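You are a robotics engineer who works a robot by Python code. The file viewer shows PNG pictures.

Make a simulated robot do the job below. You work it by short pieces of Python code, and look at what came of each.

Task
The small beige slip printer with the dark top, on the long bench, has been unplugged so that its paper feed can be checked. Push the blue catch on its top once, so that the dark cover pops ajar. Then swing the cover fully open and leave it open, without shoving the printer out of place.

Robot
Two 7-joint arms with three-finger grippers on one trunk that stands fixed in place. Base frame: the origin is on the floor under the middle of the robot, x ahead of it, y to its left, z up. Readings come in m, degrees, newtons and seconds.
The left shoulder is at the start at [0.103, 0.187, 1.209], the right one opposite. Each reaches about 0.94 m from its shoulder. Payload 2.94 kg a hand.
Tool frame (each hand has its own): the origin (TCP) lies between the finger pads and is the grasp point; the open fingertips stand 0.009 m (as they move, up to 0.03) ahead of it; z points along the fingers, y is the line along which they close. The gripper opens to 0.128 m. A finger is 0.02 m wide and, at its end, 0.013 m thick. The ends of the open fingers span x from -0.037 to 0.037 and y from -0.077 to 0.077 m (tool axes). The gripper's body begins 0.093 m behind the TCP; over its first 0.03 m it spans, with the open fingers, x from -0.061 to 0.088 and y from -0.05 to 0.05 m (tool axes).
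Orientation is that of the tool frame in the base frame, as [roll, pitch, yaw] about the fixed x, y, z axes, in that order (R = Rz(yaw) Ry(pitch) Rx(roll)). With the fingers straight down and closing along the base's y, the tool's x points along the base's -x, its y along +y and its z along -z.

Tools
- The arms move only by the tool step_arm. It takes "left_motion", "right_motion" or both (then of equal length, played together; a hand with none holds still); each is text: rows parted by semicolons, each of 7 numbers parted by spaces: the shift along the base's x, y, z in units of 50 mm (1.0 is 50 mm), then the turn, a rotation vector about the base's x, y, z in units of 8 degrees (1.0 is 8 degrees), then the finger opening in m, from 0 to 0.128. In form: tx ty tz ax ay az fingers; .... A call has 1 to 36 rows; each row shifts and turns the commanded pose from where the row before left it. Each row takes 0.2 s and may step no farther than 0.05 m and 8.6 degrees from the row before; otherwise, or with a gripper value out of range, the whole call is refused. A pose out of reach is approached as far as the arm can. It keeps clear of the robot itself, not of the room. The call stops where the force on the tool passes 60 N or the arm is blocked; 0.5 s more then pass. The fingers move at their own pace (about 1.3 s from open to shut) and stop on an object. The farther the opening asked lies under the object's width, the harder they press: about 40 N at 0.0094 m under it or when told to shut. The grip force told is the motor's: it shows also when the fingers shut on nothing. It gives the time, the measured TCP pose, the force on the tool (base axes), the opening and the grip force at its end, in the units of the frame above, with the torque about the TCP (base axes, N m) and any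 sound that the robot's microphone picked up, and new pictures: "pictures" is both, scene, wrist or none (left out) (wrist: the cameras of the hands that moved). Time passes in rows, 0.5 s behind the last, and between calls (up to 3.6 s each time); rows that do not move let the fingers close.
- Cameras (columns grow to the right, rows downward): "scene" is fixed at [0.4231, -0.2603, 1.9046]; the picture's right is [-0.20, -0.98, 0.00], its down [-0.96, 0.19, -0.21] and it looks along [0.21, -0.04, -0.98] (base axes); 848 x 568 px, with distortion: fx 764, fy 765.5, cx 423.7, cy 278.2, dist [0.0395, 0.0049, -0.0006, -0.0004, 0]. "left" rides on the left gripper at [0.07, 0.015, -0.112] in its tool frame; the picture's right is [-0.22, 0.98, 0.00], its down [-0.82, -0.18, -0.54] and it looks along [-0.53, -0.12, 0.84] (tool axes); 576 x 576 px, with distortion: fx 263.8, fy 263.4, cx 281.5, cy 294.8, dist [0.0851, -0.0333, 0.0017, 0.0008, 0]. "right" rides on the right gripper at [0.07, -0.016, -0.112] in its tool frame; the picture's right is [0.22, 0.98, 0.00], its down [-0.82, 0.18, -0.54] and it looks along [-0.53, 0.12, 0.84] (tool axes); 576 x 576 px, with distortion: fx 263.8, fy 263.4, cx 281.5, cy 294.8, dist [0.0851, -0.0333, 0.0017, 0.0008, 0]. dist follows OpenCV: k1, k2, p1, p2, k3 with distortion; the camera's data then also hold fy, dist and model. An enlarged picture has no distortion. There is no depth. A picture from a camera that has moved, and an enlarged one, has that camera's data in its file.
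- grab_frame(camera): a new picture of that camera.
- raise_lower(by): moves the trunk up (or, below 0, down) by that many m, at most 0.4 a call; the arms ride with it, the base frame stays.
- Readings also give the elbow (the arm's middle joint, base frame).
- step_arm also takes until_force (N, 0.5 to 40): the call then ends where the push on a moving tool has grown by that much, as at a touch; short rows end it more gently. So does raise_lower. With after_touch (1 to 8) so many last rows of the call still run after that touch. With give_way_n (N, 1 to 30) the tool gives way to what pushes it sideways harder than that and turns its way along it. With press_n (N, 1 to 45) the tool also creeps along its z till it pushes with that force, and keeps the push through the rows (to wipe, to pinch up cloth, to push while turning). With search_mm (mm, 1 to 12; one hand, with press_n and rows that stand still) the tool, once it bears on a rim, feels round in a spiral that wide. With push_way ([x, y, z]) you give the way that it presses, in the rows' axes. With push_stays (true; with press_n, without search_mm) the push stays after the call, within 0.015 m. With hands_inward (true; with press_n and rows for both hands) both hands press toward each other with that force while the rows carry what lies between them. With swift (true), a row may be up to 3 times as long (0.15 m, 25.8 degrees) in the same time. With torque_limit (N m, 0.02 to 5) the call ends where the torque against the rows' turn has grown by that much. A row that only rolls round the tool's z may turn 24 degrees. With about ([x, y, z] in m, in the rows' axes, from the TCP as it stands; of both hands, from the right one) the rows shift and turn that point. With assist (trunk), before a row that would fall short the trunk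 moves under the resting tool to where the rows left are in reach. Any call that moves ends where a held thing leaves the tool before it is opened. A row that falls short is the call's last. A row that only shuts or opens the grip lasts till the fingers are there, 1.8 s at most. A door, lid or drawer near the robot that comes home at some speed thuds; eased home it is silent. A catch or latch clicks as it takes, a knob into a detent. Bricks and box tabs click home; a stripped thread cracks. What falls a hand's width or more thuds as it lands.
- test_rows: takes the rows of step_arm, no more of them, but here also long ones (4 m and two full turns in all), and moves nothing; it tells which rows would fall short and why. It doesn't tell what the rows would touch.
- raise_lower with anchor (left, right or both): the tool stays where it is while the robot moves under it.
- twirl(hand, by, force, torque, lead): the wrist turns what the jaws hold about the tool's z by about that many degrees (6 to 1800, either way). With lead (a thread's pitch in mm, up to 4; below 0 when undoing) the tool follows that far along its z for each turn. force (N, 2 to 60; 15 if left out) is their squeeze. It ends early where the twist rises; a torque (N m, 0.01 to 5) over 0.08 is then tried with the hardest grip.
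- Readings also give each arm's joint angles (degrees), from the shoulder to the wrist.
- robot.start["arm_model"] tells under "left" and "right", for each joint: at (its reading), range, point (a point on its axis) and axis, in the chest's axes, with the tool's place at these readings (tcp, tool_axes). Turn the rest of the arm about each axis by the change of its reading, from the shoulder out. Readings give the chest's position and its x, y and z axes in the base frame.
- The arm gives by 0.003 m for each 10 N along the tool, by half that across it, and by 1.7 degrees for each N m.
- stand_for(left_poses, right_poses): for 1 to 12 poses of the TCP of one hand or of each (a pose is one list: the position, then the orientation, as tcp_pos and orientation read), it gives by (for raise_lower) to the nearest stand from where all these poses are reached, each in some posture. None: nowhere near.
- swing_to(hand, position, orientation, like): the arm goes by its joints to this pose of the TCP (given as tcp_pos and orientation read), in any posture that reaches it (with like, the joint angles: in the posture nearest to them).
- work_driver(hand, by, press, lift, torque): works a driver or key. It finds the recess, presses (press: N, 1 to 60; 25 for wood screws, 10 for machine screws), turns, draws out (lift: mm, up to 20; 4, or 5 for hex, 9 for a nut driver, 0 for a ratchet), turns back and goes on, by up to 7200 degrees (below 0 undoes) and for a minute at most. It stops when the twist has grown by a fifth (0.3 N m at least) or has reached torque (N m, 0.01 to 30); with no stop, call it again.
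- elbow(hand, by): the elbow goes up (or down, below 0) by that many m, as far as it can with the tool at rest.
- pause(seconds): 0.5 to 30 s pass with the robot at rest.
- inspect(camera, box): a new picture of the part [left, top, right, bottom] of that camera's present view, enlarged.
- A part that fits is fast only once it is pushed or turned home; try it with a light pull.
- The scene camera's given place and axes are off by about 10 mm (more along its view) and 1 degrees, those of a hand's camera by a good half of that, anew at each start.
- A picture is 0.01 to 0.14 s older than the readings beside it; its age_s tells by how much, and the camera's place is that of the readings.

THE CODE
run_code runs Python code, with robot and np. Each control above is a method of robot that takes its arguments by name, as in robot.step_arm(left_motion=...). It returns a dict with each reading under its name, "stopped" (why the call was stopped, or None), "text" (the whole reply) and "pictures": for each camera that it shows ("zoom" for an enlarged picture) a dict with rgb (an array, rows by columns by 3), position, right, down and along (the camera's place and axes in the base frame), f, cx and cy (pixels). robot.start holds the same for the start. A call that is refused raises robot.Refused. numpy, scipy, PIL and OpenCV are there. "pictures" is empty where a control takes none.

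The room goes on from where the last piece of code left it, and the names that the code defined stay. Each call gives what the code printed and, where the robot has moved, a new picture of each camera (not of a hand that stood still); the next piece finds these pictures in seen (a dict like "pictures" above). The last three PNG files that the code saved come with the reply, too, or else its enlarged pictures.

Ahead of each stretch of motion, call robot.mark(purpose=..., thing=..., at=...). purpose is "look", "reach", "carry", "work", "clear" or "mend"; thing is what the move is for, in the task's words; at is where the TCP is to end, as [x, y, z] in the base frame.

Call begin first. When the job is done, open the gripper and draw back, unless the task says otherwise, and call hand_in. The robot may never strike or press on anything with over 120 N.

Request:
begin()

```text
The code runs in /workdir/runs/start0.
clock: 0.0
left_tcp_pos: [0.4795, -0.0912, 1.3092]
left_orientation: [-180.0, 0.1, 180.0]
left_wrist_force: [-0.7, 0.4, -0.6]
left_torque: [-0.02, 0.02, -0.01]
left_finger_gap: 0.128
left_grasp_force: 0.1
left_joint angles: [145.0, 38.5, -60.8, 79.7, -63.5, 115.2, -96.4]
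left_elbow: [0.4201, 0.2029, 1.3921]
right_tcp_pos: [0.3625, -0.4886, 1.323]
right_orientation: [180.0, -0.1, 179.9]
right_wrist_force: [0.1, -0.4, -0.5]
right_torque: [0.01, -0.02, 0.02]
right_finger_gap: 0.1282
right_grasp_force: 0.0
right_joint angles: [64.5, 140.0, -21.9, 87.8, 132.6, -109.5, -0.8]
right_elbow: [0.053, -0.4599, 1.4305]
trunk travel left (down, up): [-0.4, 0.147]
chest position: [0.0577, -0.0003, 1.1916]
chest axes: [[0.8757, -0.0004, -0.4829], [0.0004, 1.0, 0.0], [0.4829, -0.0002, 0.8757]]
at 0 s; pictures: scene, right, left
```

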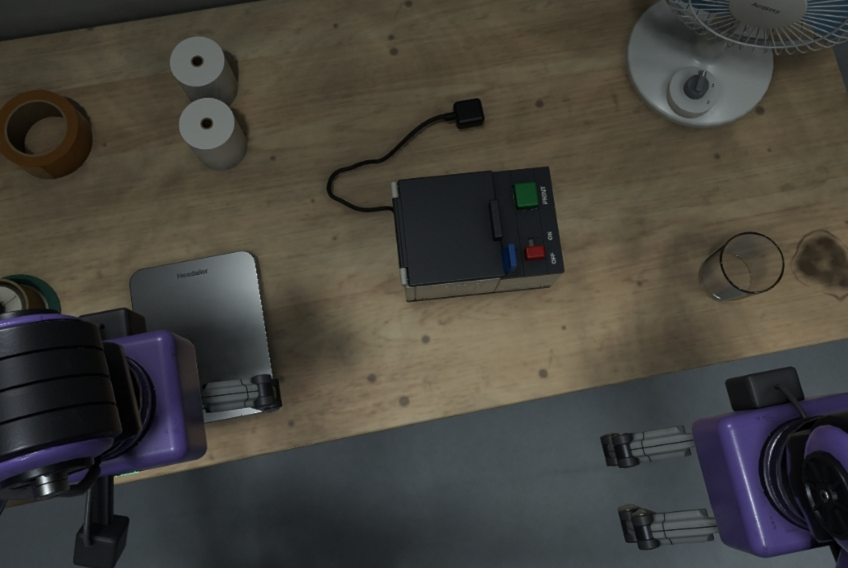

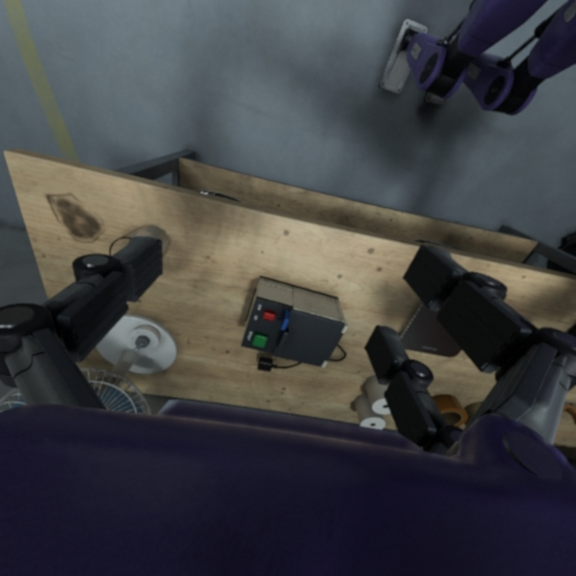

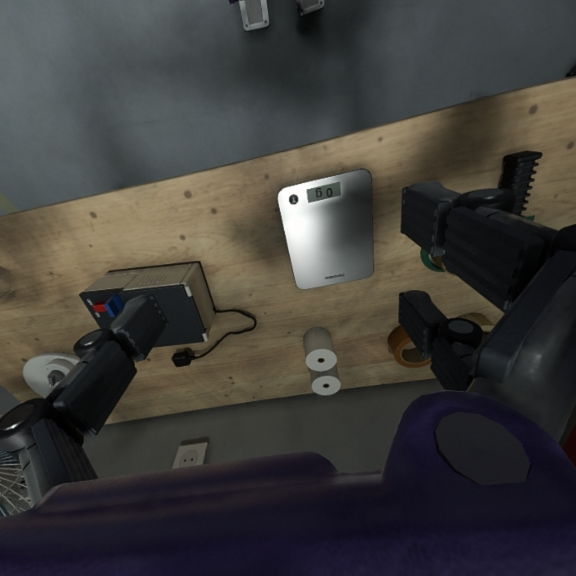

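```python
import json
print(robot.start.keys())
print(robot.start["arm_model"])
from PIL import Image
S=robot.start["pictures"]
for k,v in S.items():
    print(k,{a:b for a,b in v.items() if a!='rgb'})
z1=robot.inspect(camera="scene",box=[380,150,580,310])
z2=robot.inspect(camera="right",box=[230,260,360,390])
z3=robot.inspect(camera="left",box=[70,240,230,400])
for z in (z1,z2,z3):
    v=z['pictures']['zoom'];print({a:b for a,b in v.items() if a!='rgb'},v['rgb'].shape)
```

```text
dict_keys(['stopped', 'text', 'clock', 'left_tcp_pos', 'left_orientation', 'left_wrist_force', 'left_torque', 'left_finger_gap', 'left_grasp_force', 'left_joint angles', 'left_elbow', 'right_tcp_pos', 'right_orientation', 'right_wrist_force', 'right_torque', 'right_finger_gap', 'right_grasp_force', 'right_joint angles', 'right_elbow', 'trunk travel left (down, up)', 'chest position', 'chest axes', 'pictures', 'arm_model'])
{'left': {'at': [144.96, 38.52, -60.83, 79.66, -63.53, 115.16, -96.42], 'range': [[-66.0, 170.0], [-23.0, 147.0], [-147.0, 147.0], [2.0, 144.0], [-164.0, 164.0], [-115.0, 115.0], [-172.0, 172.0]], 'point': [[0.02, 0.1256, 0.0], [0.0324, 0.187, 0.0375], [0.0908, 0.2003, 0.1288], [0.2203, 0.2021, 0.3504], [0.2254, 0.1144, 0.4198], [0.1987, -0.0911, 0.516], [0.2252, -0.0911, 0.4679]], 'axis': [[0.0, -0.9553, -0.2955], [-0.8187, -0.1697, 0.5486], [-0.5349, -0.1221, -0.8361], [0.8167, -0.3284, -0.4745], [0.1171, 0.8995, -0.421], [0.8699, 0.1117, 0.4804], [-0.4835, 0.0, 0.8754]], 'slides': [False, False, False, False, False, False, False], 'tcp': [0.3137, -0.0911, 0.3077], 'tool_axes': [[-0.8754, 0.0001, -0.4835], [0.0001, 1.0, 0.0001], [0.4835, 0.0, -0.8754]]}, 'right': {'at': [64.5, 140.04, -21.92, 87.82, 132.56, -109.51, -0.78], 'range': [[-66.0, 170.0], [-23.0, 147.0], [-147.0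, 147.0], [2.0, 144.0], [-164.0, 164.0], [-115.0, 115.0], [-172.0, 172.0]], 'point': [[0.02, -0.1256, 0.0], [0.0395, -0.195, 0.0117], [-0.014, -0.2751, 0.0632], [-0.1174, -0.4616, 0.2062], [-0.0622, -0.486, 0.3005], [0.0894, -0.4891, 0.4714], [0.116, -0.4891, 0.4233]], 'axis': [[0.0, -0.9553, 0.2955], [-0.4305, -0.2667, -0.8623], [-0.4896, -0.7336, 0.4714], [-0.5427, 0.6795, 0.4938], [0.6634, -0.0138, 0.7481], [-0.0124, -0.9999, -0.0075], [0.4837, 0.0006, -0.8753]], 'slides': [False, False, False, False, False, False, False], 'tcp': [0.2045, -0.489, 0.2631], 'tool_axes': [[-0.8753, 0.0008, -0.4837], [0.0004, 1.0, 0.0009], [0.4837, 0.0006, -0.8753]]}}
scene {'position': array([ 0.4231, -0.2603,  1.9046]), 'right': array([-0.1981, -0.9802,  0.    ]), 'down': array([-0.9577,  0.1936, -0.2129]), 'along': array([ 0.2087, -0.0422, -0.9771]), 'f': 764.0, 'cx': 423.7, 'cy': 278.2, 'fy': 765.5, 'dist': array([ 0.0395,  0.0049, -0.0006, -0.0004,  0.    ]), 'model': 'radial', 'age_s': 0.018}
right {'position': array([ 0.2911, -0.5047,  1.4355]), 'right': array([-2.128e-01,  9.771e-01, -5.000e-04]), 'down': array([0.8217, 0.1793, 0.5409]), 'along': array([ 0.5287,  0.1148, -0.841 ]), 'f': 263.8, 'cx': 281.5, 'cy': 294.8, 'fy': 263.4, 'dist': array([ 0.0851, -0.0333,  0.0017,  0.0008,  0.    ]), 'model': 'radial', 'age_s': 0.017}
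left {'position': array([ 0.4094, -0.076 ,  1.4223]), 'right': array([2.156e-01, 9.765e-01, 3.000e-04]), 'down': array([ 0.8209, -0.1814,  0.5415]), 'along': array([ 0.5288, -0.1166, -0.8407]), 'f': 263.8, 'cx': 281.5, 'cy': 294.8, 'fy': 263.4, 'dist': array([ 0.0851, -0.0333,  0.0017,  0.0008,  0.    ]), 'model': 'radial', 'age_s': 0.039}
{'position': array([ 0.4231, -0.2603,  1.9046]), 'right': array([-0.1981, -0.9802,  0.    ]), 'down': array([-0.9577,  0.1936, -0.2129]), 'along': array([ 0.2087, -0.0422, -0.9771]), 'f': 2737.9, 'cx': 222.6, 'cy': 457.9, 'age_s': 0.018} (572, 848, 3)
{'position': array([ 0.2911, -0.5047,  1.4355]), 'right': array([-2.128e-01,  9.771e-01, -5.000e-04]), 'down': array([0.8217, 0.1793, 0.5409]), 'along': array([ 0.5287,  0.1148, -0.841 ]), 'f': 1176.3, 'cx': 228.9, 'cy': 155.6, 'age_s': 0.017} (576, 576, 3)
{'position': array([ 0.4094, -0.076 ,  1.4223]), 'right': array([2.156e-01, 9.765e-01, 3.000e-04]), 'down': array([ 0.8209, -0.1814,  0.5415]), 'along': array([ 0.5288, -0.1166, -0.8407]), 'f': 960.3, 'cx': 751.3, 'cy': 198.8, 'age_s': 0.039} (576, 576, 3)
at 0 s; pictures: 002_zoom.png, 003_zoom.png, 004_zoom.png
```

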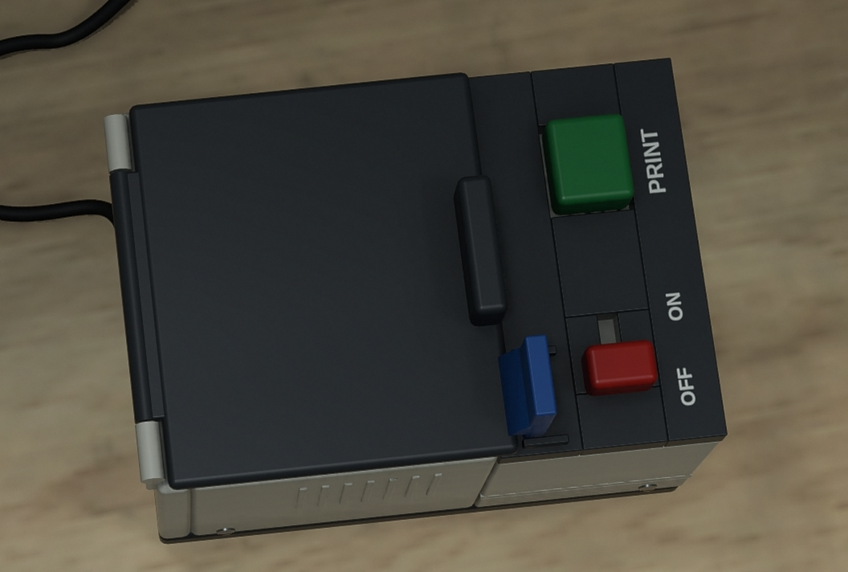

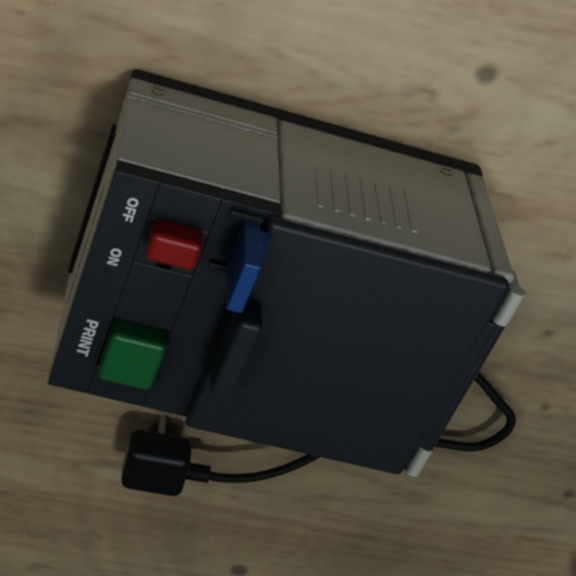

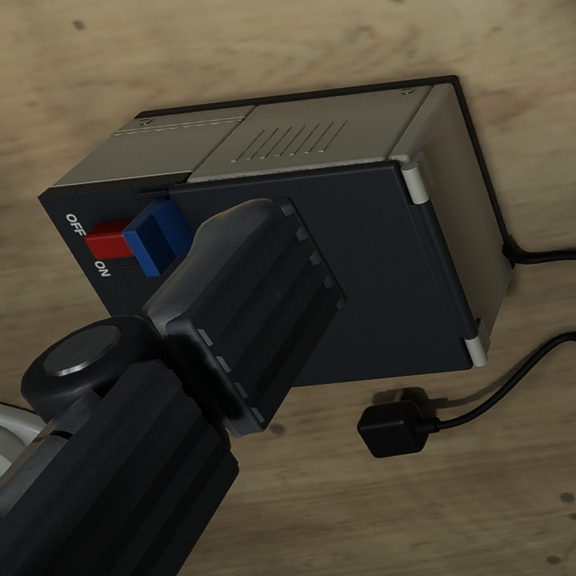

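```python
Z1=z1['pictures']['zoom'];Z2=z2['pictures']['zoom'];Z3=z3['pictures']['zoom']
a1=robot.inspect(camera="scene",box=[470,190,570,290])['pictures']['zoom']
a2=robot.inspect(camera="right",box=[255,295,315,355])['pictures']['zoom']
a3=robot.inspect(camera="left",box=[80,275,140,335])['pictures']['zoom']
for v in (a1,a2,a3):
    print({a:b for a,b in v.items() if a!='rgb'},v['rgb'].shape)
```

```text
{'position': array([ 0.4231, -0.2603,  1.9046]), 'right': array([-0.1981, -0.9802,  0.    ]), 'down': array([-0.9577,  0.1936, -0.2129]), 'along': array([ 0.2087, -0.0422, -0.9771]), 'f': 4378.9, 'cx': -127.6, 'cy': 504.1, 'age_s': 0.018} (572, 848, 3)
{'position': array([ 0.2911, -0.5047,  1.4355]), 'right': array([-2.128e-01,  9.771e-01, -5.000e-04]), 'down': array([0.8217, 0.1793, 0.5409]), 'along': array([ 0.5287,  0.1148, -0.841 ]), 'f': 2535.7, 'cx': 254.5, 'cy': -0.9, 'age_s': 0.017} (576, 576, 3)
{'position': array([ 0.4094, -0.076 ,  1.4223]), 'right': array([2.156e-01, 9.765e-01, 3.000e-04]), 'down': array([ 0.8209, -0.1814,  0.5415]), 'along': array([ 0.5288, -0.1166, -0.8407]), 'f': 2581.9, 'cx': 1918.5, 'cy': 191.3, 'age_s': 0.039} (576, 576, 3)
at 0 s; pictures: 005_zoom.png, 006_zoom.png, 007_zoom.png
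```

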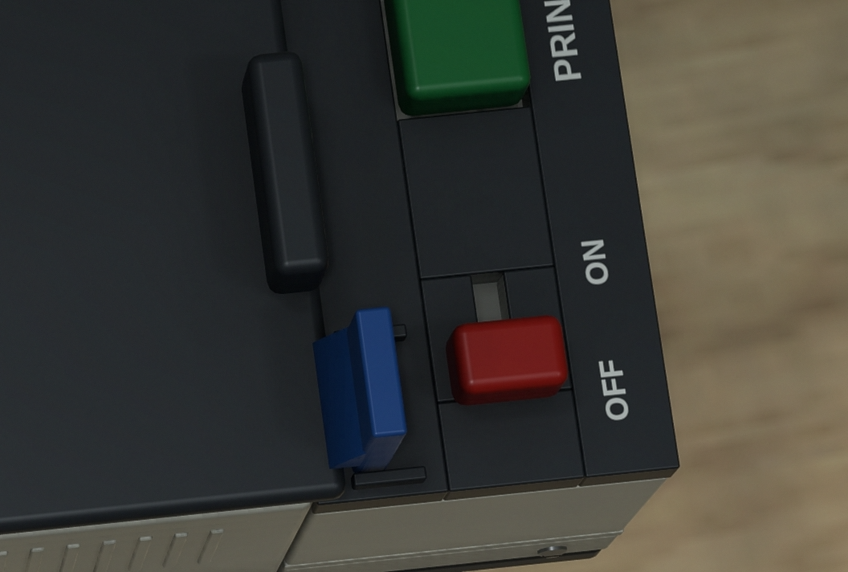

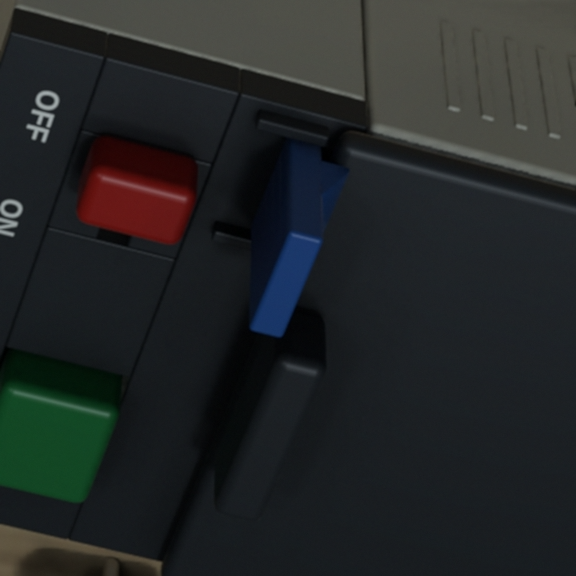

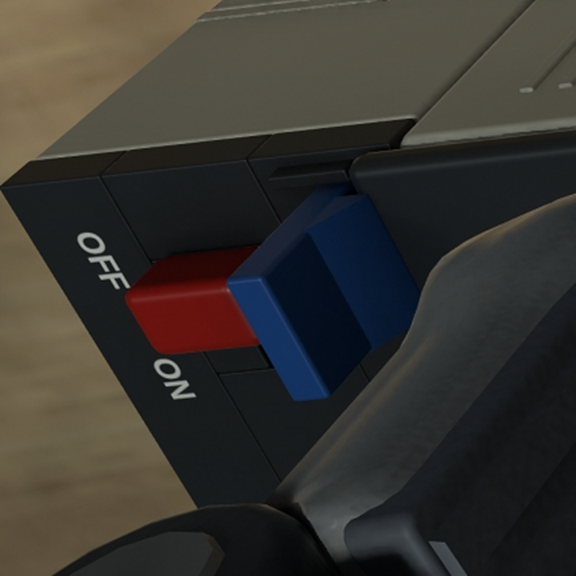

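```python
from scipy.optimize import least_squares
from scipy.spatial.transform import Rotation as Rot
import cv2
def ray(v,p):
    if 'dist' in v:
        K=np.array([[v['f'],0,v['cx']],[0,v['fy'],v['cy']],[0,0,1]])
        x,y=cv2.undistortPoints(np.array([[p]],float),K,v['dist'])[0,0]
    else:
        x=(p[0]-v['cx'])/v['f'];y=(p[1]-v['cy'])/v['f']
    d=v['along']+x*v['right']+y*v['down']
    return np.array(v['position']),d/np.linalg.norm(d)
def tri(obs):
    A=np.zeros((3,3));b=np.zeros(3);R=[]
    for v,p in obs:
        o,d=ray(v,p);M=np.eye(3)-np.outer(d,d);A+=M;b+=M@o;R.append((o,M))
    X=np.linalg.solve(A,b)
    return X,[round(1000*np.linalg.norm(M@(X-o)),1) for o,M in R]
F={
'deckFN':[(a1,(679,467)),(a2,(13,33)),(a3,(1,188))],
'deckFF':[(Z1,(671,59)),(Z2,(49,382))],
'covFF':[(Z1,(467,73)),(Z2,(188,421))],
'covBF':[(Z1,(131,107)),(Z2,(401,472))],
'covBN':[(Z1,(171,484)),(Z2,(508,283)),(Z3,(391,165))],
'covFN':[(a1,(340,484)),(a2,(345,141)),(a3,(354,167))],
'botFN':[(Z1,(676,490)),(Z2,(134,69)),(Z3,(137,113))],
'botBN':[(Z1,(160,543)),(Z2,(481,166)),(Z3,(457,75))],
'cBF':[(a1,(356,311)),(a2,(282,336)),(a3,(329,397))],
'cFF':[(a1,(389,309)),(a2,(251,330)),(a3,(295,401))],
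'cFN':[(a1,(406,432)),(a2,(289,234)),(a3,(228,281))],
'cBN':[(a1,(372,435)),(a2,(320,239)),(a3,(263,278))],
'tongueN':[(a1,(330,467)),(a2,(348,171)),(a3,(366,195))],
'screwF':[(Z1,(647,487)),(Z2,(158,91)),(Z3,(145,122))],
'screwB':[(Z1,(226,531)),(Z2,(446,171)),(Z3,(407,91))],
'seam1':[(a1,(584,478)),(a2,(105,58)),(a3,(101,176))],
'seam2':[(a1,(447,491)),(a2,(238,93)),(a3,(249,159))],
'redFN':[(a1,(562,385)),(a2,(88,172)),(a3,(130,298))],
'hinN':[(Z1,(151,479)),(Z2,(517,293)),(Z3,(408,167))],
'hinF':[(Z1,(115,116)),(Z2,(412,475)),(Z3,(480,365))],
'gripN':[(a1,(297,264)),(a2,(302,364))],
'gripF':[(a1,(276,57)),(a2,(238,514))],
}
for k,o in F.items():
    X,e=tri(o);print(k,X.round(4),e)
```

```text
deckFN [ 0.5876 -0.4828  1.004 ] [np.float64(15.1), np.float64(10.8), np.float64(8.4)]
deckFF [ 0.7387 -0.4968  0.971 ] [np.float64(9.0), np.float64(9.0)]
covFF [ 0.7464 -0.421   0.9763] [np.float64(7.7), np.float64(7.7)]
covBF [ 0.7569 -0.2992  0.9793] [np.float64(6.9), np.float64(6.9)]
covBN [ 0.608  -0.2952  1.007 ] [np.float64(14.9), np.float64(8.8), np.float64(9.7)]
covFN [ 0.5972 -0.4112  1.0072] [np.float64(15.2), np.float64(10.0), np.float64(8.9)]
botFN [ 0.5874 -0.4817  0.911 ] [np.float64(16.2), np.float64(11.4), np.float64(9.0)]
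botBN [ 0.6087 -0.2892  0.9037] [np.float64(15.0), np.float64(8.6), np.float64(9.7)]
cBF [ 0.6272 -0.4179  1.037 ] [np.float64(14.9), np.float64(10.2), np.float64(8.8)]
cFF [ 0.6264 -0.4244  1.0374] [np.float64(14.8), np.float64(10.2), np.float64(8.6)]
cFN [ 0.6004 -0.4222  1.0368] [np.float64(14.9), np.float64(10.1), np.float64(8.4)]
cBN [ 0.6011 -0.4156  1.0363] [np.float64(15.2), np.float64(10.3), np.float64(8.8)]
tongueN [ 0.6012 -0.4094  1.0112] [np.float64(15.0), np.float64(10.0), np.float64(8.6)]
screwF [ 0.5885 -0.4683  0.926 ] [np.float64(16.0), np.float64(11.1), np.float64(8.9)]
screwB [ 0.6047 -0.3133  0.9223] [np.float64(14.8), np.float64(8.7), np.float64(9.4)]
seam1 [ 0.5896 -0.463   1.0034] [np.float64(15.4), np.float64(10.8), np.float64(8.5)]
seam2 [ 0.593  -0.4343  1.0022] [np.float64(15.5), np.float64(10.5), np.float64(8.6)]
redFN [ 0.6088 -0.4612  1.0166] [np.float64(16.1), np.float64(11.5), np.float64(8.6)]
hinN [ 0.612  -0.2887  1.0061] [np.float64(14.5), np.float64(8.3), np.float64(9.0)]
hinF [ 0.7407 -0.3008  1.0082] [np.float64(14.2), np.float64(9.1), np.float64(9.3)]
gripN [ 0.6557 -0.4067  0.9957] [np.float64(8.3), np.float64(8.3)]
gripF [ 0.7006 -0.4119  0.9996] [np.float64(8.2), np.float64(8.2)]
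at 0 s; pictures: none, as the robot has not moved
```

```python
def proj(v,X):
    X=np.atleast_2d(X)-v['position']
    x=X@v['right'];y=X@v['down'];z=X@v['along']
    x=x/z;y=y/z
    if 'dist' in v:
        k1,k2,p1,p2,k3=v['dist'];r2=x*x+y*y;s=1+k1*r2+k2*r2**2+k3*r2**3
        xd=x*s+2*p1*x*y+p2*(r2+2*x*x);yd=y*s+p1*(r2+2*y*y)+2*p2*x*y
        return np.c_[v['f']*xd+v['cx'],v['fy']*yd+v['cy']]
    return np.c_[v['f']*x+v['cx'],v['f']*y+v['cy']]
def rect(v,z,x0=1.05,y0=0.2,res=0.001,H=650,W=1200):
    r,c=np.mgrid[0:H,0:W]
    P=np.c_[(x0-r*res).ravel(),(y0-c*res).ravel(),np.full(H*W,z)]
    uv=proj(v,P).reshape(H,W,2).astype(np.float32)
    return cv2.remap(v['rgb'],uv[...,0],uv[...,1],cv2.INTER_CUBIC)
for k in S:
    Image.fromarray(rect(S[k],0.905)).save(f'rect_{k}.png')
```

```text
at 0 s; pictures: rect_scene.png, rect_right.png, rect_left.png
```

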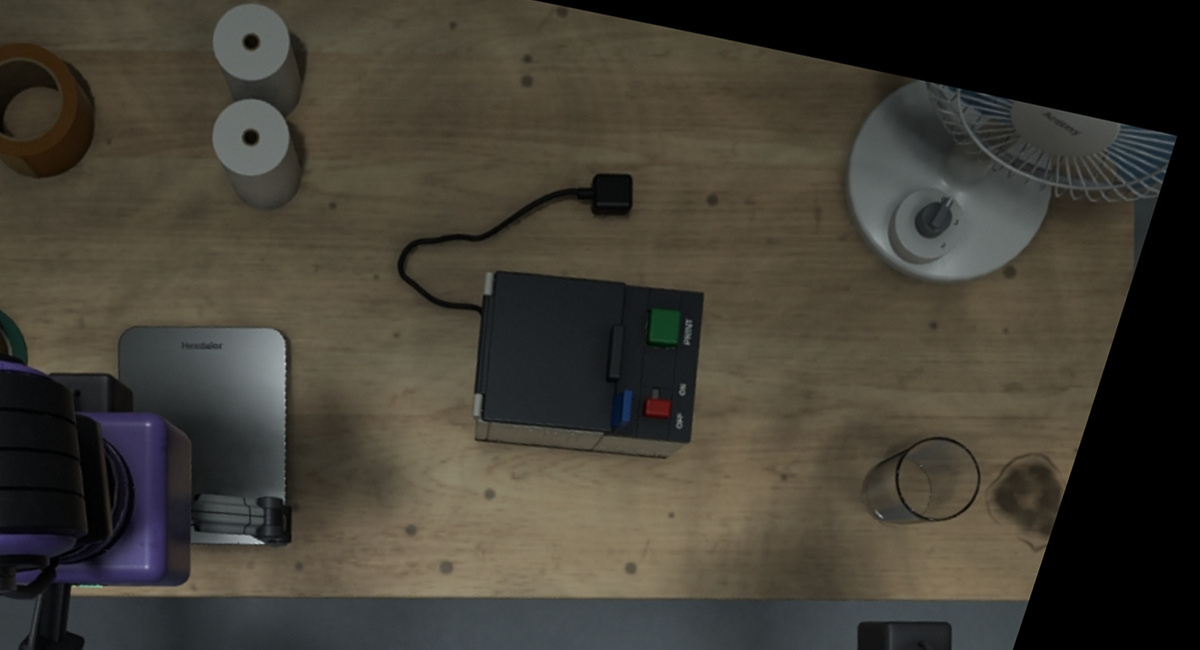

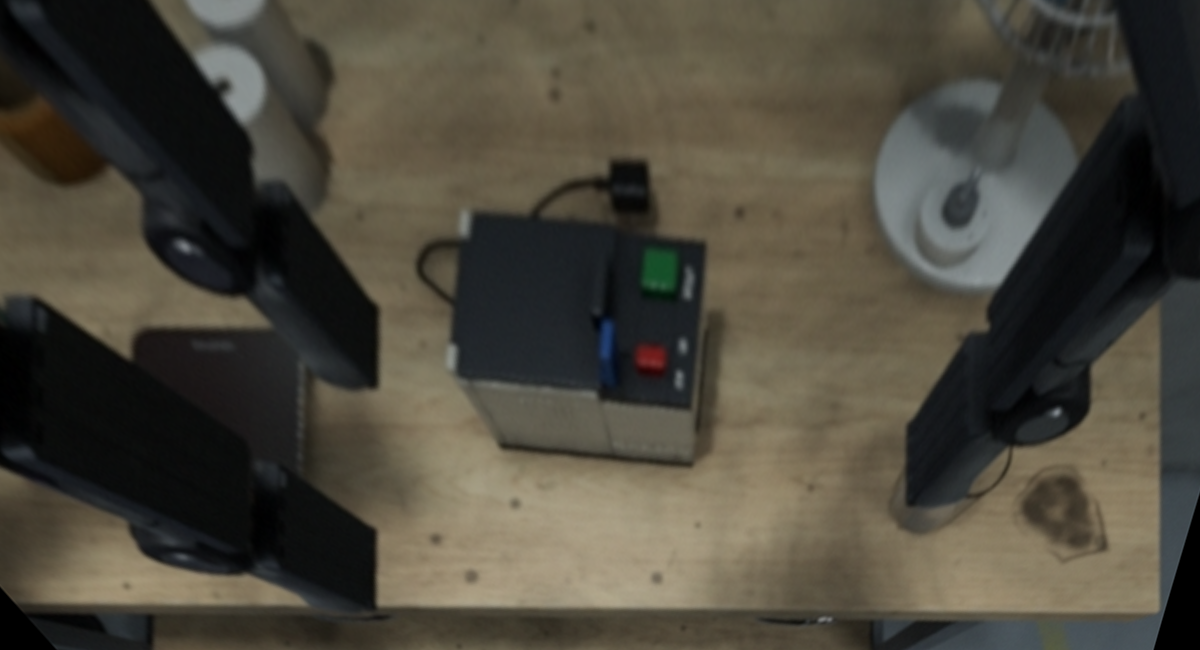

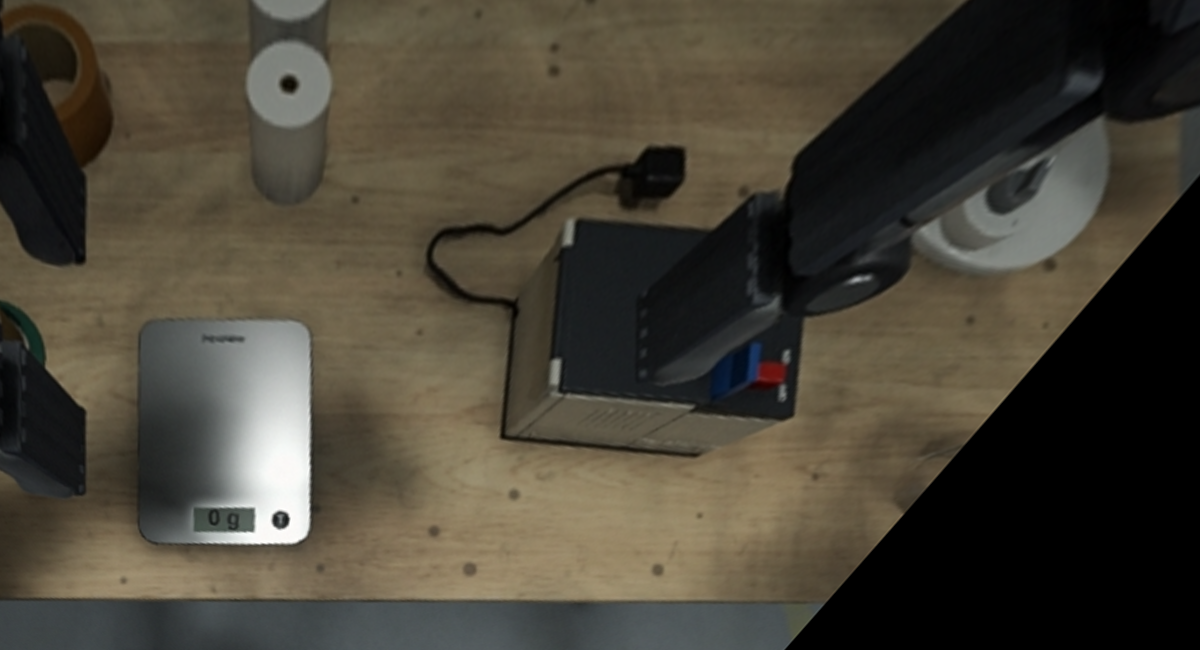

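```python
RI={k:rect(S[k],0.905) for k in S}
def knot(k,c,r):
    g=cv2.cvtColor(RI[k],cv2.COLOR_RGB2GRAY).astype(np.float32)
    d=cv2.GaussianBlur(g,(0,0),9)-cv2.GaussianBlur(g,(0,0),3)
    w=d[r-5:r+6,c-5:c+6];i,j=np.unravel_index(w.argmax(),w.shape);r+=i-5;c+=j-5
    dr=0.5*(d[r-1,c]-d[r+1,c])/(d[r-1,c]-2*d[r,c]+d[r+1,c]);dc=0.5*(d[r,c-1]-d[r,c+1])/(d[r,c-1]-2*d[r,c]+d[r,c+1])
    return tuple(proj(S[k],[1.05-(r+dr)*.001,0.2-(c+dc)*.001,0.905])[0])
KN=[dict(scene=(489,494),right=(515,503),left=(514,494)),
dict(scene=(410,530),right=(435,539),left=(434,531)),
dict(scene=(446,567),right=(471,577),left=(469,569)),
dict(scene=(630,568),right=(656,578),left=(657,570)),
dict(scene=(671,515),right=(697,525),left=(700,515)),
dict(scene=(783,477),right=(810,487),left=(815,476)),
dict(scene=(527,81),right=(555,94),left=(553,71)),
dict(scene=(527,59),right=(556,73),left=(554,48)),
dict(scene=(332,205),right=(360,214),left=(354,199)),
dict(scene=(712,200),right=(740,212)),
dict(scene=(933,325),left=(970,320)),
dict(scene=(299,566),left=(320,568)),
dict(scene=(453,25),left=(478,14)),
]
PT={}
def camname(v):
    for k in S:
        if np.allclose(v['position'],S[k]['position']): return k
for k,o in F.items():
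    PT[k]=[(camname(v),v,p) for v,p in o]
for i,kn in enumerate(KN):
    PT[f'k{i}']=[(k,S[k],knot(k,*p)) for k,p in kn.items()]
PT['roll']=[('scene',S['scene'],knot('scene',250,137)),('left',S['left'],knot('left',289,84))]
CN=['scene','right','left']
def corr(v,q):
    R=np.c_[v['right'],v['down'],v['along']]
    R2=R@Rot.from_rotvec(q[3:]).as_matrix()
    w=dict(v);w['position']=v['position']+R@q[:3];w['right'],w['down'],w['along']=R2.T
    return w
def BA(PT,levels,extra=None,verbose=True):
    names=list(PT);X0=np.array([tri([(v,p) for _,v,p in PT[n]])[0] for n in names])
    def res(x):
        Q=x[:18].reshape(3,6);X=x[18:].reshape(-1,3);r=[]
        for i,n in enumerate(names):
            for c,v,p in PT[n]:
                sig=0.4 if 'dist' in v else (2.0)
                r+=list((proj(corr(v,Q[CN.index(c)]),X[i])[0]-p)/sig)
        for L in levels:
            z=np.array([X[names.index(n),2] for n in L if n in names]);r+=list((z-z.mean())/0.0005)
        r+=list(Q[0,:3]/np.array([.007,.007,.012]))+list(Q[0,3:]/np.radians(.7))
        for j in(1,2): r+=list(Q[j,:3]/.004)+list(Q[j,3:]/np.radians(.4))
        if extra: r+=extra(Q,dict(zip(names,X)))
        return np.array(r)
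    s=least_squares(res,np.r_[np.zeros(18),X0.ravel()],loss='soft_l1',f_scale=2,x_scale=0.001)
    Q=s.x[:18].reshape(3,6);X=dict(zip(names,s.x[18:].reshape(-1,3)))
    C=np.linalg.inv(s.jac.T@s.jac);sd=np.sqrt(np.diag(C))[18:].reshape(-1,3)
    if verbose:
        print(np.c_[Q[:,:3]*1000,np.degrees(Q[:,3:])].round(2))
        for i,n in enumerate(names):
            print(n,X[n].round(4),(sd[i]*1000).round(1),[float(np.linalg.norm(proj(corr(v,Q[CN.index(c)]),X[n])[0]-p).round(1)) for c,v,p in PT[n]])
    return Q,X
levels=[[f'k{i}' for i in range(len(KN))],['deckFN','deckFF','seam1','seam2'],['cBF','cFF','cFN','cBN']]
Q,X=BA(PT,levels)
```

```text
[[ 3.95 -7.97 -6.33 -0.58  1.1  -0.2 ]
 [ 3.1   0.92 -2.93 -0.24 -0.08 -0.29]
 [-1.14 -2.43  3.5   0.53 -0.19 -0.01]]
deckFN [ 0.5842 -0.4899  1.0043] [4.6 4.4 6.5] [2.5, 1.8, 1.0]
deckFF [ 0.7187 -0.5025  1.0042] [6.1 4.8 6.5] [1.3, 2.0]
covFF [ 0.726  -0.4301  1.0083] [6.1 4.2 6.8] [1.8, 3.1]
covBF [ 0.7357 -0.3131  1.0103] [6.2 3.6 6.8] [1.0, 1.6]
covBN [ 0.6024 -0.3015  1.0109] [4.7 3.4 6.6] [1.8, 1.5, 1.9]
covFN [ 0.5927 -0.4176  1.0094] [4.6 3.9 6.5] [4.3, 1.8, 1.7]
botFN [ 0.5831 -0.4892  0.9122] [4.8 4.6 7.9] [1.0, 0.9, 0.9]
botBN [ 0.6015 -0.2964  0.9102] [4.9 3.5 8. ] [1.1, 0.3, 1.4]
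cBF [ 0.6231 -0.4241  1.0386] [4.8 3.9 6.1] [0.5, 1.0, 0.9]
cFF [ 0.6225 -0.4308  1.0387] [4.8 3.9 6.1] [1.2, 0.7, 0.8]
cFN [ 0.5964 -0.4285  1.0384] [4.6 3.9 6.1] [0.6, 1.6, 1.3]
cBN [ 0.597  -0.4219  1.0382] [4.6 3.8 6.1] [1.6, 1.6, 0.2]
tongueN [ 0.5969 -0.4157  1.0132] [4.6 3.8 6.4] [0.5, 0.8, 0.8]
screwF [ 0.584  -0.4755  0.9275] [4.8 4.5 7.7] [1.1, 0.5, 1.1]
screwB [ 0.5981 -0.3202  0.9279] [4.8 3.6 7.7] [1.4, 0.6, 1.5]
seam1 [ 0.586  -0.4699  1.0043] [4.6 4.2 6.5] [1.7, 0.7, 0.8]
seam2 [ 0.5889 -0.4408  1.004 ] [4.6 4.  6.5] [1.2, 1.4, 0.9]
redFN [ 0.6057 -0.468   1.0173] [4.8 4.3 6.4] [9.7, 5.2, 1.7]
hinN [ 0.606  -0.295   1.0104] [4.7 3.4 6.6] [0.6, 1.4, 1.1]
hinF [ 0.7334 -0.3071  1.0122] [6.1 3.6 6.6] [0.9, 0.7, 1.2]
gripN [ 0.6378 -0.4161  1.0285] [5.  3.9 6.3] [0.6, 0.6]
gripF [ 0.6819 -0.4209  1.0306] [5.5 4.  6.3] [1.4, 1.5]
k0 [ 0.548  -0.3119  0.9071] [4.4 3.5 7.8] [0.1, 0.1, 0.1]
k1 [ 0.5119 -0.2329  0.9071] [4.1 3.4 7.8] [0.1, 0.0, 0.2]
k2 [ 0.4747 -0.2687  0.9071] [3.8 3.4 7.8] [0.2, 0.1, 0.2]
k3 [ 0.4737 -0.4542  0.9071] [3.9 4.2 7.8] [0.1, 0.1, 0.2]
k4 [ 0.5274 -0.4952  0.9071] [4.3 4.6 7.8] [0.2, 0.1, 0.2]
k5 [ 0.5659 -0.6093  0.9071] [4.8 5.9 7.9] [0.2, 0.2, 0.3]
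k6 [ 0.9605 -0.3494  0.9072] [9.2 4.4 7.9] [0.1, 0.1, 0.2]
k7 [ 0.9827 -0.35    0.9071] [9.5 4.5 7.9] [0.1, 0.2, 0.2]
k8 [ 0.8359 -0.1553  0.9072] [7.5 4.2 7.9] [0.2, 0.3, 0.1]
k9 [ 0.8436 -0.536   0.9071] [7.9 5.5 7.8] [0.1, 0.3]
k10 [ 0.7189 -0.7604  0.9071] [6.7 7.9 7.9] [0.2, 0.3]
k11 [ 0.476  -0.1208  0.9071] [3.9 3.8 7.9] [0.1, 0.2]
k12 [ 1.0149 -0.2753  0.9072] [9.9 4.4 7.8] [0.1, 0.2]
roll [ 0.8654 -0.0886  0.9855] [7.7 4.5 7. ] [0.0, 0.1]
at 0 s; pictures: none, as the robot has not moved
```

```python
b1=robot.inspect(camera="right",box=[350,230,530,410])['pictures']['zoom']
b2=robot.inspect(camera="right",box=[50,210,180,340])['pictures']['zoom']
b3=robot.inspect(camera="scene",box=[580,400,760,568])['pictures']['zoom']
r=robot.test_rows(right_motion=f"{(0.577-0.3625)/.05} {(-0.478+0.4886)/.05} {(1.10-1.323)/.05} 0 0 {-5.3/8} 0.128; 0 0 -1.26 0 0 0 0.128; 0 0 1 0 0 0 0.128; 2 0.5 -1 {50/8} -0.58 0 0; 0 1.5 2 0 0 0 0; 0 2 0 0 0 0 0")
print(r['text'])
```

```text
right hand would fall short: row 4, 5 (row 4: joint 1, 2 at its end (1 is at the shoulder); short by 0.033 m and 14.0 degrees; another posture of the arm reaches the last pose; with assist the robot looks for a place from which the rows are in reach)
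at 0 s; pictures: scene, 008_zoom.png, 009_zoom.png, 010_zoom.png
```

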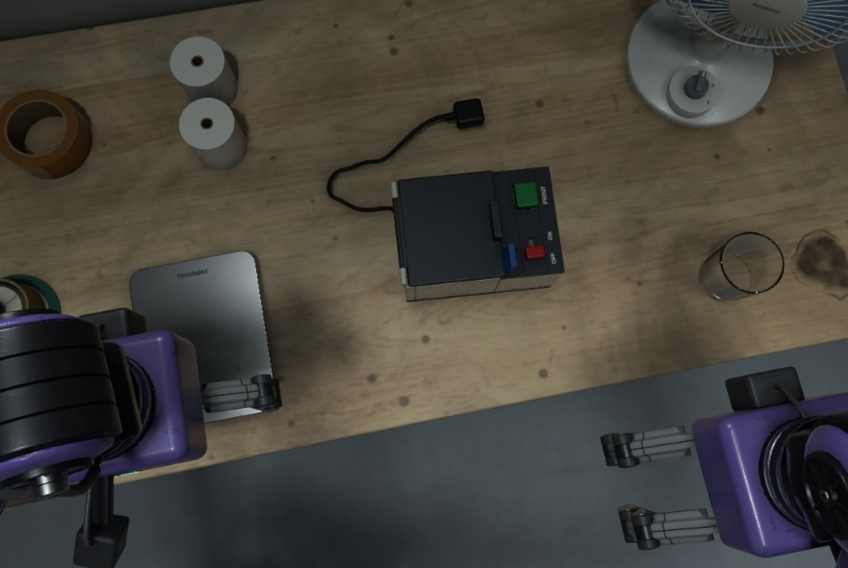

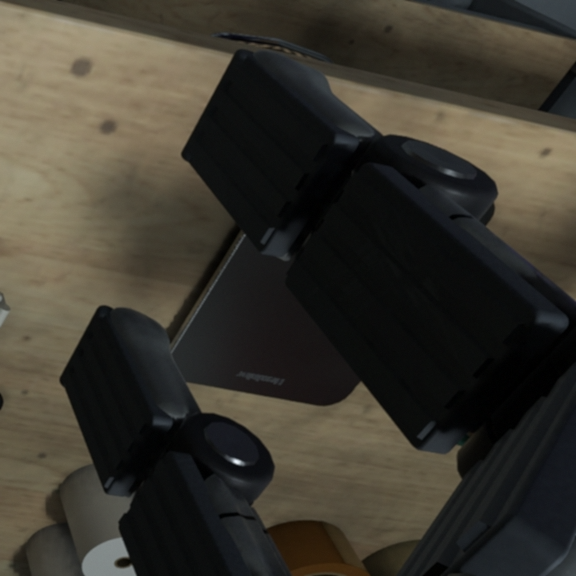

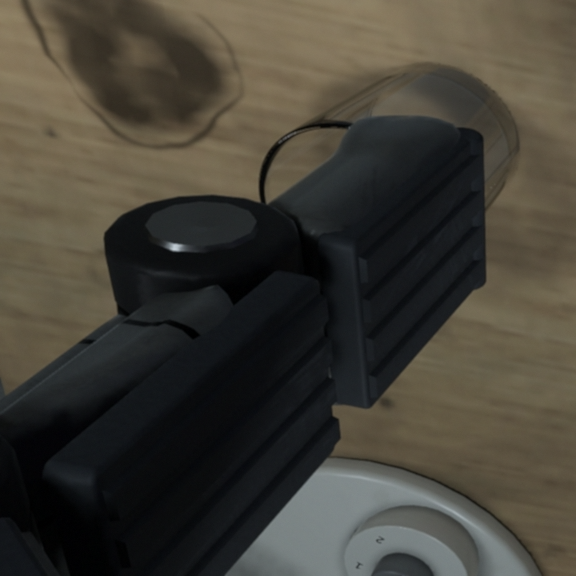

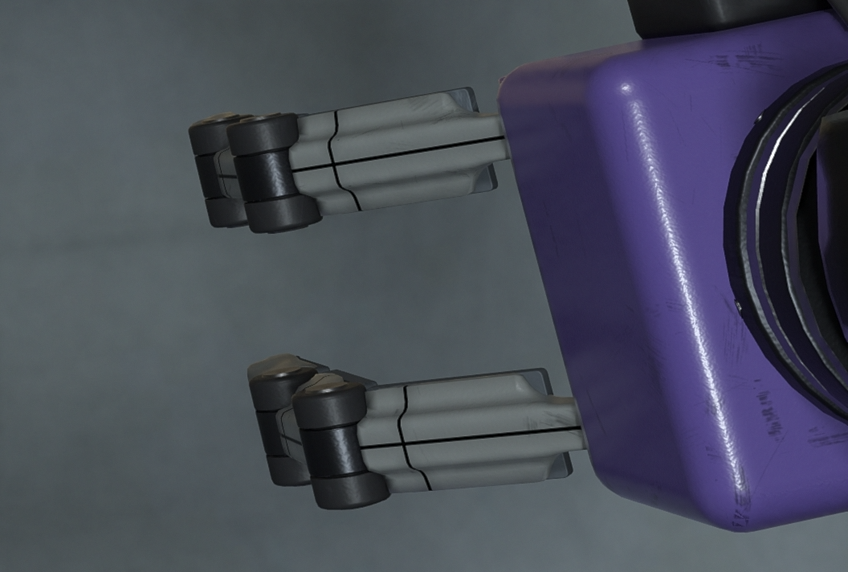

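```python
st=robot.start
def Rof(o): return Rot.from_euler('xyz',o,degrees=True).as_matrix()
R0=Rof(st['right_orientation']);T0=np.array(st['right_tcp_pos'])
def intool(v,p,T,R,z):
    o,d=ray(v,p);o=R.T@(o-T);d=R.T@d
    return o+d*(z-o[2])/d[2]
for q in (np.zeros(6),Q[1]):
  for v,p in [(b1,(240,51)),(b1,(181,156)),(b1,(101,307)),(b1,(60,381)),(b2,(484,133)),(b2,(486,283))]:
    print((intool(corr(v,q),p,T0,R0,0.009)*1000).round(1))
  print()
# fan and glass
Sc={k:corr(S[k],Q[CN.index(k)]) for k in S}
print('glass rim',tri([(Sc['scene'],(751,262)),(Sc['right'],(131,255))]))
print('fan knob',tri([(Sc['scene'],(697,84)),(Sc['right'],(142,342))]))
AM=st['arm_model']
def FK(q,hand='right',chest=None):
    m=AM[hand];R=np.eye(3);t=np.zeros(3);pts=[]
    for i in range(7):
        p=R@np.array(m['point'][i])+t;a=R@np.array(m['axis'][i]);pts.append(p)
        Ri=Rot.from_rotvec(a*np.radians(q[i]-m['at'][i])).as_matrix()
        R=Ri@R;t=Ri@(t-p)+p
    cp=np.array(st['chest position']);CA=np.array(st['chest axes']).T
    return cp+CA@(R@np.array(m['tcp'])+t),CA@R@np.array(m['tool_axes']).T,[cp+CA@p for p in pts]
p,R,pts=FK(st['right_joint angles']);print(p,R.round(3),np.round(pts,3))
p,R,pts=FK(st['left_joint angles'],'left');print(p,R.round(3),np.round(pts,3))
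c1=robot.inspect(camera="right",box=[0,280,200,440])['pictures']['zoom']
c2=robot.inspect(camera="left",box=[0,340,200,540])['pictures']['zoom']
c3=robot.inspect(camera="scene",box=[600,0,848,160])['pictures']['zoom']
```

```text
[37.1 59.9  9. ]
[18.4 59.5  9. ]
[-13.7  59.5   9. ]
[-32.7  59.2   9. ]
[ 13.2 -61.7   9. ]
[ -5.6 -61.8   9. ]

[37.4 64.4  9. ]
[18.2 64.   9. ]
[-14.8  64.3   9. ]
[-34.3  64.1   9. ]
[ 12.2 -60.3   9. ]
[ -7.2 -60.4   9. ]

glass rim (array([ 0.55457814, -0.72901318,  0.98120653]), [np.float64(0.9), np.float64(0.9)])
fan knob (array([ 0.81238246, -0.74117733,  0.94688442]), [np.float64(1.2), np.float64(1.2)])
[ 0.36386735 -0.48925085  1.32319141] [[-1.     0.     0.001]
 [ 0.     1.     0.002]
 [-0.001  0.002 -1.   ]] [[ 0.075 -0.126  1.182]
 [ 0.098 -0.195  1.183]
 [ 0.076 -0.275  1.254]
 [ 0.054 -0.462  1.429]
 [ 0.148 -0.486  1.485]
 [ 0.364 -0.49   1.561]
 [ 0.364 -0.49   1.506]]
[ 0.48040277 -0.09167959  1.30985841] [[-1.     0.002  0.001]
 [ 0.002  1.     0.001]
 [-0.001  0.001 -1.   ]] [[ 0.075  0.125  1.182]
 [ 0.104  0.187  1.209]
 [ 0.199  0.2    1.261]
 [ 0.42   0.201  1.392]
 [ 0.458  0.114  1.451]
 [ 0.48  -0.092  1.548]
 [ 0.48  -0.092  1.493]]
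at 0 s; pictures: 013_zoom.png, 014_zoom.png, 015_zoom.png
```

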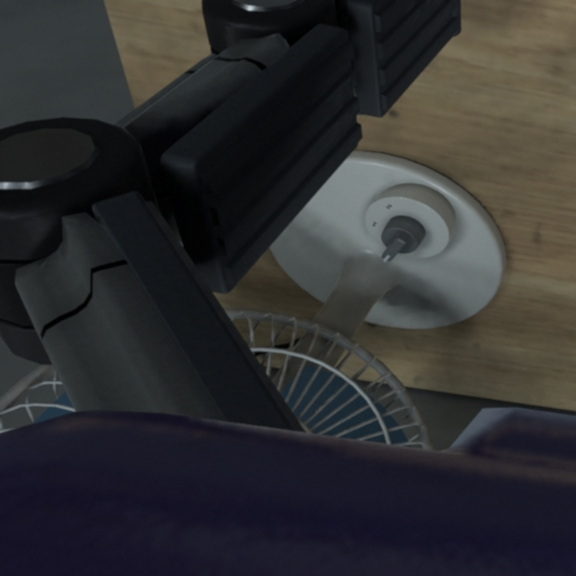

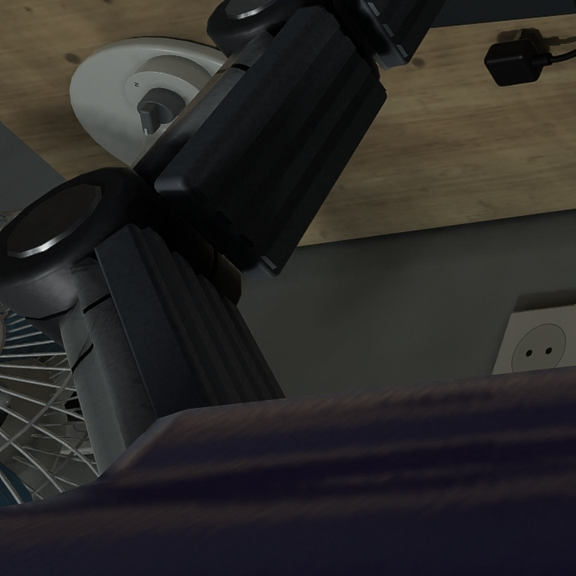

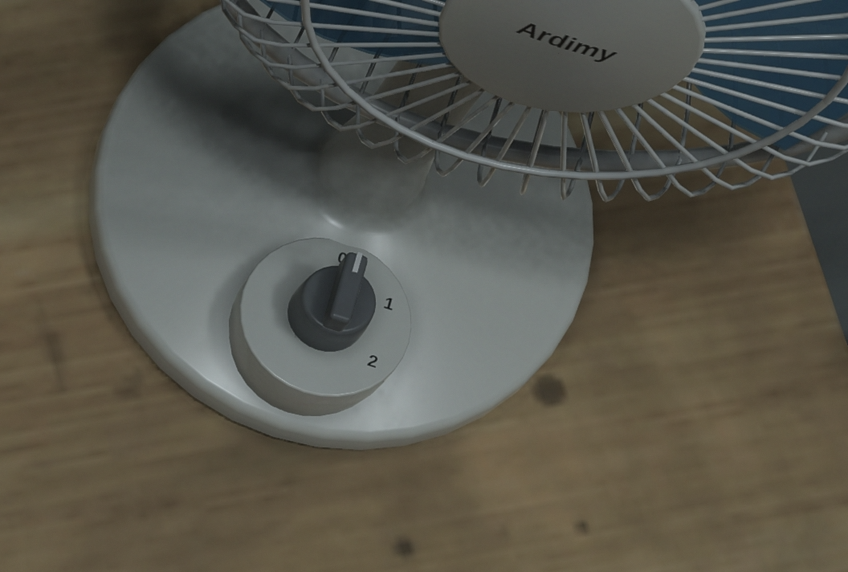

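```python
tipobs=[(b1,(240,51),(0.0365,0.064)),(b1,(181,156),(0.0168,0.064)),(b1,(101,307),(-0.0168,0.064)),(b1,(60,381),(-0.0365,0.064)),(b2,(484,133),(0.0099,-0.064)),(b2,(486,283),(-0.0099,-0.064))]
def extra(Q,X):
    r=[]
    for v,p,t in tipobs:
        r+=list((intool(corr(v,Q[1]),p,T0,R0,0.009)[:2]-t)/0.001)
    return r
PT.pop('redFN',None)
Q,X=BA(PT,levels,extra)
print(np.round(extra(Q,X),1))
def rowsfor(poses,T,R,g=0.128):
    out=[]
    for P in poses:
        p,Rn=P[0],P[1];gg=P[2] if len(P)>2 else g
        d=(np.array(p)-T)/0.05;a=np.degrees(Rot.from_matrix(Rn@R.T).as_rotvec())/8
        out.append(' '.join(f'{x:.5f}' for x in [*d,*a,gg]));T=np.array(p);R=Rn
    return '; '.join(out)
Rz=lambda a:Rot.from_euler('z',a,degrees=True).as_matrix()
Rx=lambda a:Rot.from_euler('x',a,degrees=True).as_matrix()
Ry=lambda a:Rot.from_euler('y',a,degrees=True).as_matrix()
RD=np.diag([-1.,1,-1]);RP=Rz(-5.3)
for tilt in (30,40,50,60):
  for lean in (0,15,30):
    Rt=RP@Rx(tilt)@Ry(-lean)@RD
    poses=[((0.577,-0.478,1.10),RP@RD),((0.577,-0.484,1.037),RP@RD),((0.577,-0.484,1.09),RP@RD),((0.67,-0.46,1.06),Rt),((0.67,-0.43,1.04),Rt),((0.675,-0.38,1.12),Rt),((0.685,-0.29,1.13),Rt)]
    print(tilt,lean,robot.test_rows(right_motion=rowsfor(poses,T0,R0))['text'])
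```

```text
[[  3.72  -8.65 -10.32  -0.53   1.17  -0.33]
 [  0.97   2.47  -5.73  -0.2   -0.09  -0.44]
 [ -1.55  -1.24   1.86   0.52  -0.17  -0.14]]
deckFN [ 0.5858 -0.492   1.0051] [3.1 1.6 4.2] [2.4, 1.5, 1.2]
deckFF [ 0.7209 -0.5044  1.0049] [4.4 2.1 4.2] [1.1, 1.7]
covFF [ 0.728  -0.4316  1.0092] [4.5 2.1 4.7] [1.7, 2.9]
covBF [ 0.7375 -0.3142  1.011 ] [4.6 2.5 4.6] [1.0, 1.6]
covBN [ 0.6036 -0.3027  1.0116] [3.2 2.3 4.3] [1.8, 1.6, 1.9]
covFN [ 0.5941 -0.4194  1.0102] [3.1 1.7 4.1] [3.9, 1.7, 1.6]
botFN [ 0.5847 -0.4915  0.9124] [3.3 2.  5.5] [0.9, 0.8, 1.0]
botBN [ 0.6028 -0.2978  0.9104] [3.5 2.5 5.5] [1.1, 0.3, 1.4]
cBF [ 0.6247 -0.4258  1.0395] [3.3 1.7 3.8] [0.5, 0.7, 0.9]
cFF [ 0.6241 -0.4325  1.0396] [3.3 1.6 3.8] [1.5, 0.8, 0.8]
cFN [ 0.5979 -0.4302  1.0393] [3.1 1.6 3.8] [0.8, 1.9, 1.3]
cBN [ 0.5984 -0.4236  1.0392] [3.1 1.6 3.8] [1.7, 1.8, 0.3]
tongueN [ 0.5983 -0.4175  1.014 ] [3.1 1.7 4.1] [0.4, 0.9, 0.7]
screwF [ 0.5856 -0.4777  0.9278] [3.3 1.9 5.3] [1.1, 0.5, 1.2]
screwB [ 0.5994 -0.3217  0.9281] [3.4 2.3 5.3] [1.4, 0.6, 1.5]
seam1 [ 0.5876 -0.4719  1.005 ] [3.1 1.6 4.2] [2.0, 0.9, 0.9]
seam2 [ 0.5904 -0.4427  1.0048] [3.1 1.6 4.2] [1.5, 1.7, 1.0]
hinN [ 0.6072 -0.2962  1.0111] [3.3 2.3 4.3] [0.6, 1.4, 1.0]
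hinF [ 0.7352 -0.3081  1.0129] [4.5 2.5 4.4] [0.9, 0.8, 1.3]
gripN [ 0.6394 -0.4178  1.0295] [3.5 1.7 4. ] [0.9, 1.0]
gripF [ 0.6836 -0.4224  1.0316] [3.9 1.8 4. ] [1.1, 1.1]
k0 [ 0.549  -0.3134  0.9073] [3.  2.3 5.3] [0.1, 0.2, 0.1]
k1 [ 0.5126 -0.2342  0.9073] [2.7 2.8 5.3] [0.1, 0.1, 0.1]
k2 [ 0.4753 -0.2702  0.9073] [2.4 2.5 5.3] [0.3, 0.2, 0.2]
k3 [ 0.4747 -0.4566  0.9073] [2.3 1.8 5.3] [0.1, 0.1, 0.1]
k4 [ 0.5288 -0.4976  0.9073] [2.8 1.9 5.3] [0.2, 0.1, 0.1]
k5 [ 0.5677 -0.6123  0.9073] [3.2 2.6 5.3] [0.2, 0.1, 0.2]
k6 [ 0.9634 -0.3503  0.9073] [7.1 3.1 5.3] [0.1, 0.1, 0.2]
k7 [ 0.9858 -0.3509  0.9073] [7.3 3.2 5.3] [0.1, 0.2, 0.1]
k8 [ 0.8377 -0.1556  0.9074] [5.8 3.9 5.3] [0.1, 0.3, 0.1]
k9 [ 0.8465 -0.538   0.9072] [5.9 2.8 5.3] [0.1, 0.2]
k10 [ 0.7218 -0.7639  0.9073] [4.9 4.1 5.3] [0.2, 0.3]
k11 [ 0.4764 -0.1217  0.9073] [2.6 3.6 5.3] [0.1, 0.2]
k12 [ 1.018  -0.2758  0.9073] [7.7 3.5 5.3] [0.1, 0.1]
roll [ 0.8672 -0.0885  0.986 ] [5.9 4.4 4.8] [0.0, 0.1]
[-0.1  0.   0.1 -0.3 -0.2  0.  -0.5 -0.1  0.4  0.3  0.3  0.2]
30 0 right hand would fall short: row 4 (row 4: joint 2 at its end (1 is at the shoulder); short by 0.01 m and 3.0 degrees; another posture of the arm reaches the last pose; with assist the robot looks for a place from which the rows are in reach)
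30 15 every row is in reach
30 30 every row is in reach
40 0 right hand would fall short: row 4, 5 (row 4: joint 2, 5 at its end (1 is at the shoulder); short by 0.02 m and 8.0 degrees; another posture of the arm reaches the last pose; with assist the robot looks for a place from which the rows are in reach)
40 15 every row is in reach
40 30 every row is in reach
50 0 right hand would fall short: row 4, 5, 6 (row 4: joint 1, 2 at its end (1 is at the shoulder); short by 0.028 m and 13.0 degrees; another posture of the arm reaches the last pose; with assist the robot looks for a place from which the rows are in reach)
50 15 right hand would fall short: row 4, 5 (row 4: joint 1, 5 at its end (1 is at the shoulder); short by 0.01 m and 5.0 degrees; another posture of the arm reaches the last pose; with assist the robot looks for a place from which the rows are in reach)
50 30 right hand would fall short: row 4, 5 (row 4: joint 1, 5 at its end (1 is at the shoulder); short by 0.009 m and 5.0 degrees; another posture of the arm reaches the last pose; with assist the robot looks for a place from which the rows are in reach)
60 0 right hand would fall short: row 4, 5, 6, 7 (row 4: joint 1, 2, 5 at its end (1 is at the shoulder); short by 0.036 m and 21.0 degrees; another posture of the arm reaches the last pose; with assist the robot looks for a place from which the rows are in reach)
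60 15 right hand would fall short: row 4, 5, 6, 7 (row 4: joint 1, 5 at its end (1 is at the shoulder); short by 0.024 m and 15.0 degrees; another posture of the arm reaches the last pose; with assist the robot looks for a place from which the rows are in reach)
60 30 right hand would fall short: row 4, 5, 6, 7 (row 4: joint 1, 5 at its end (1 is at the shoulder); short by 0.022 m and 14.0 degrees; another posture of the arm reaches the last pose; with assist the robot looks for a place from which the rows are in reach)
at 0 s; pictures: scene
```

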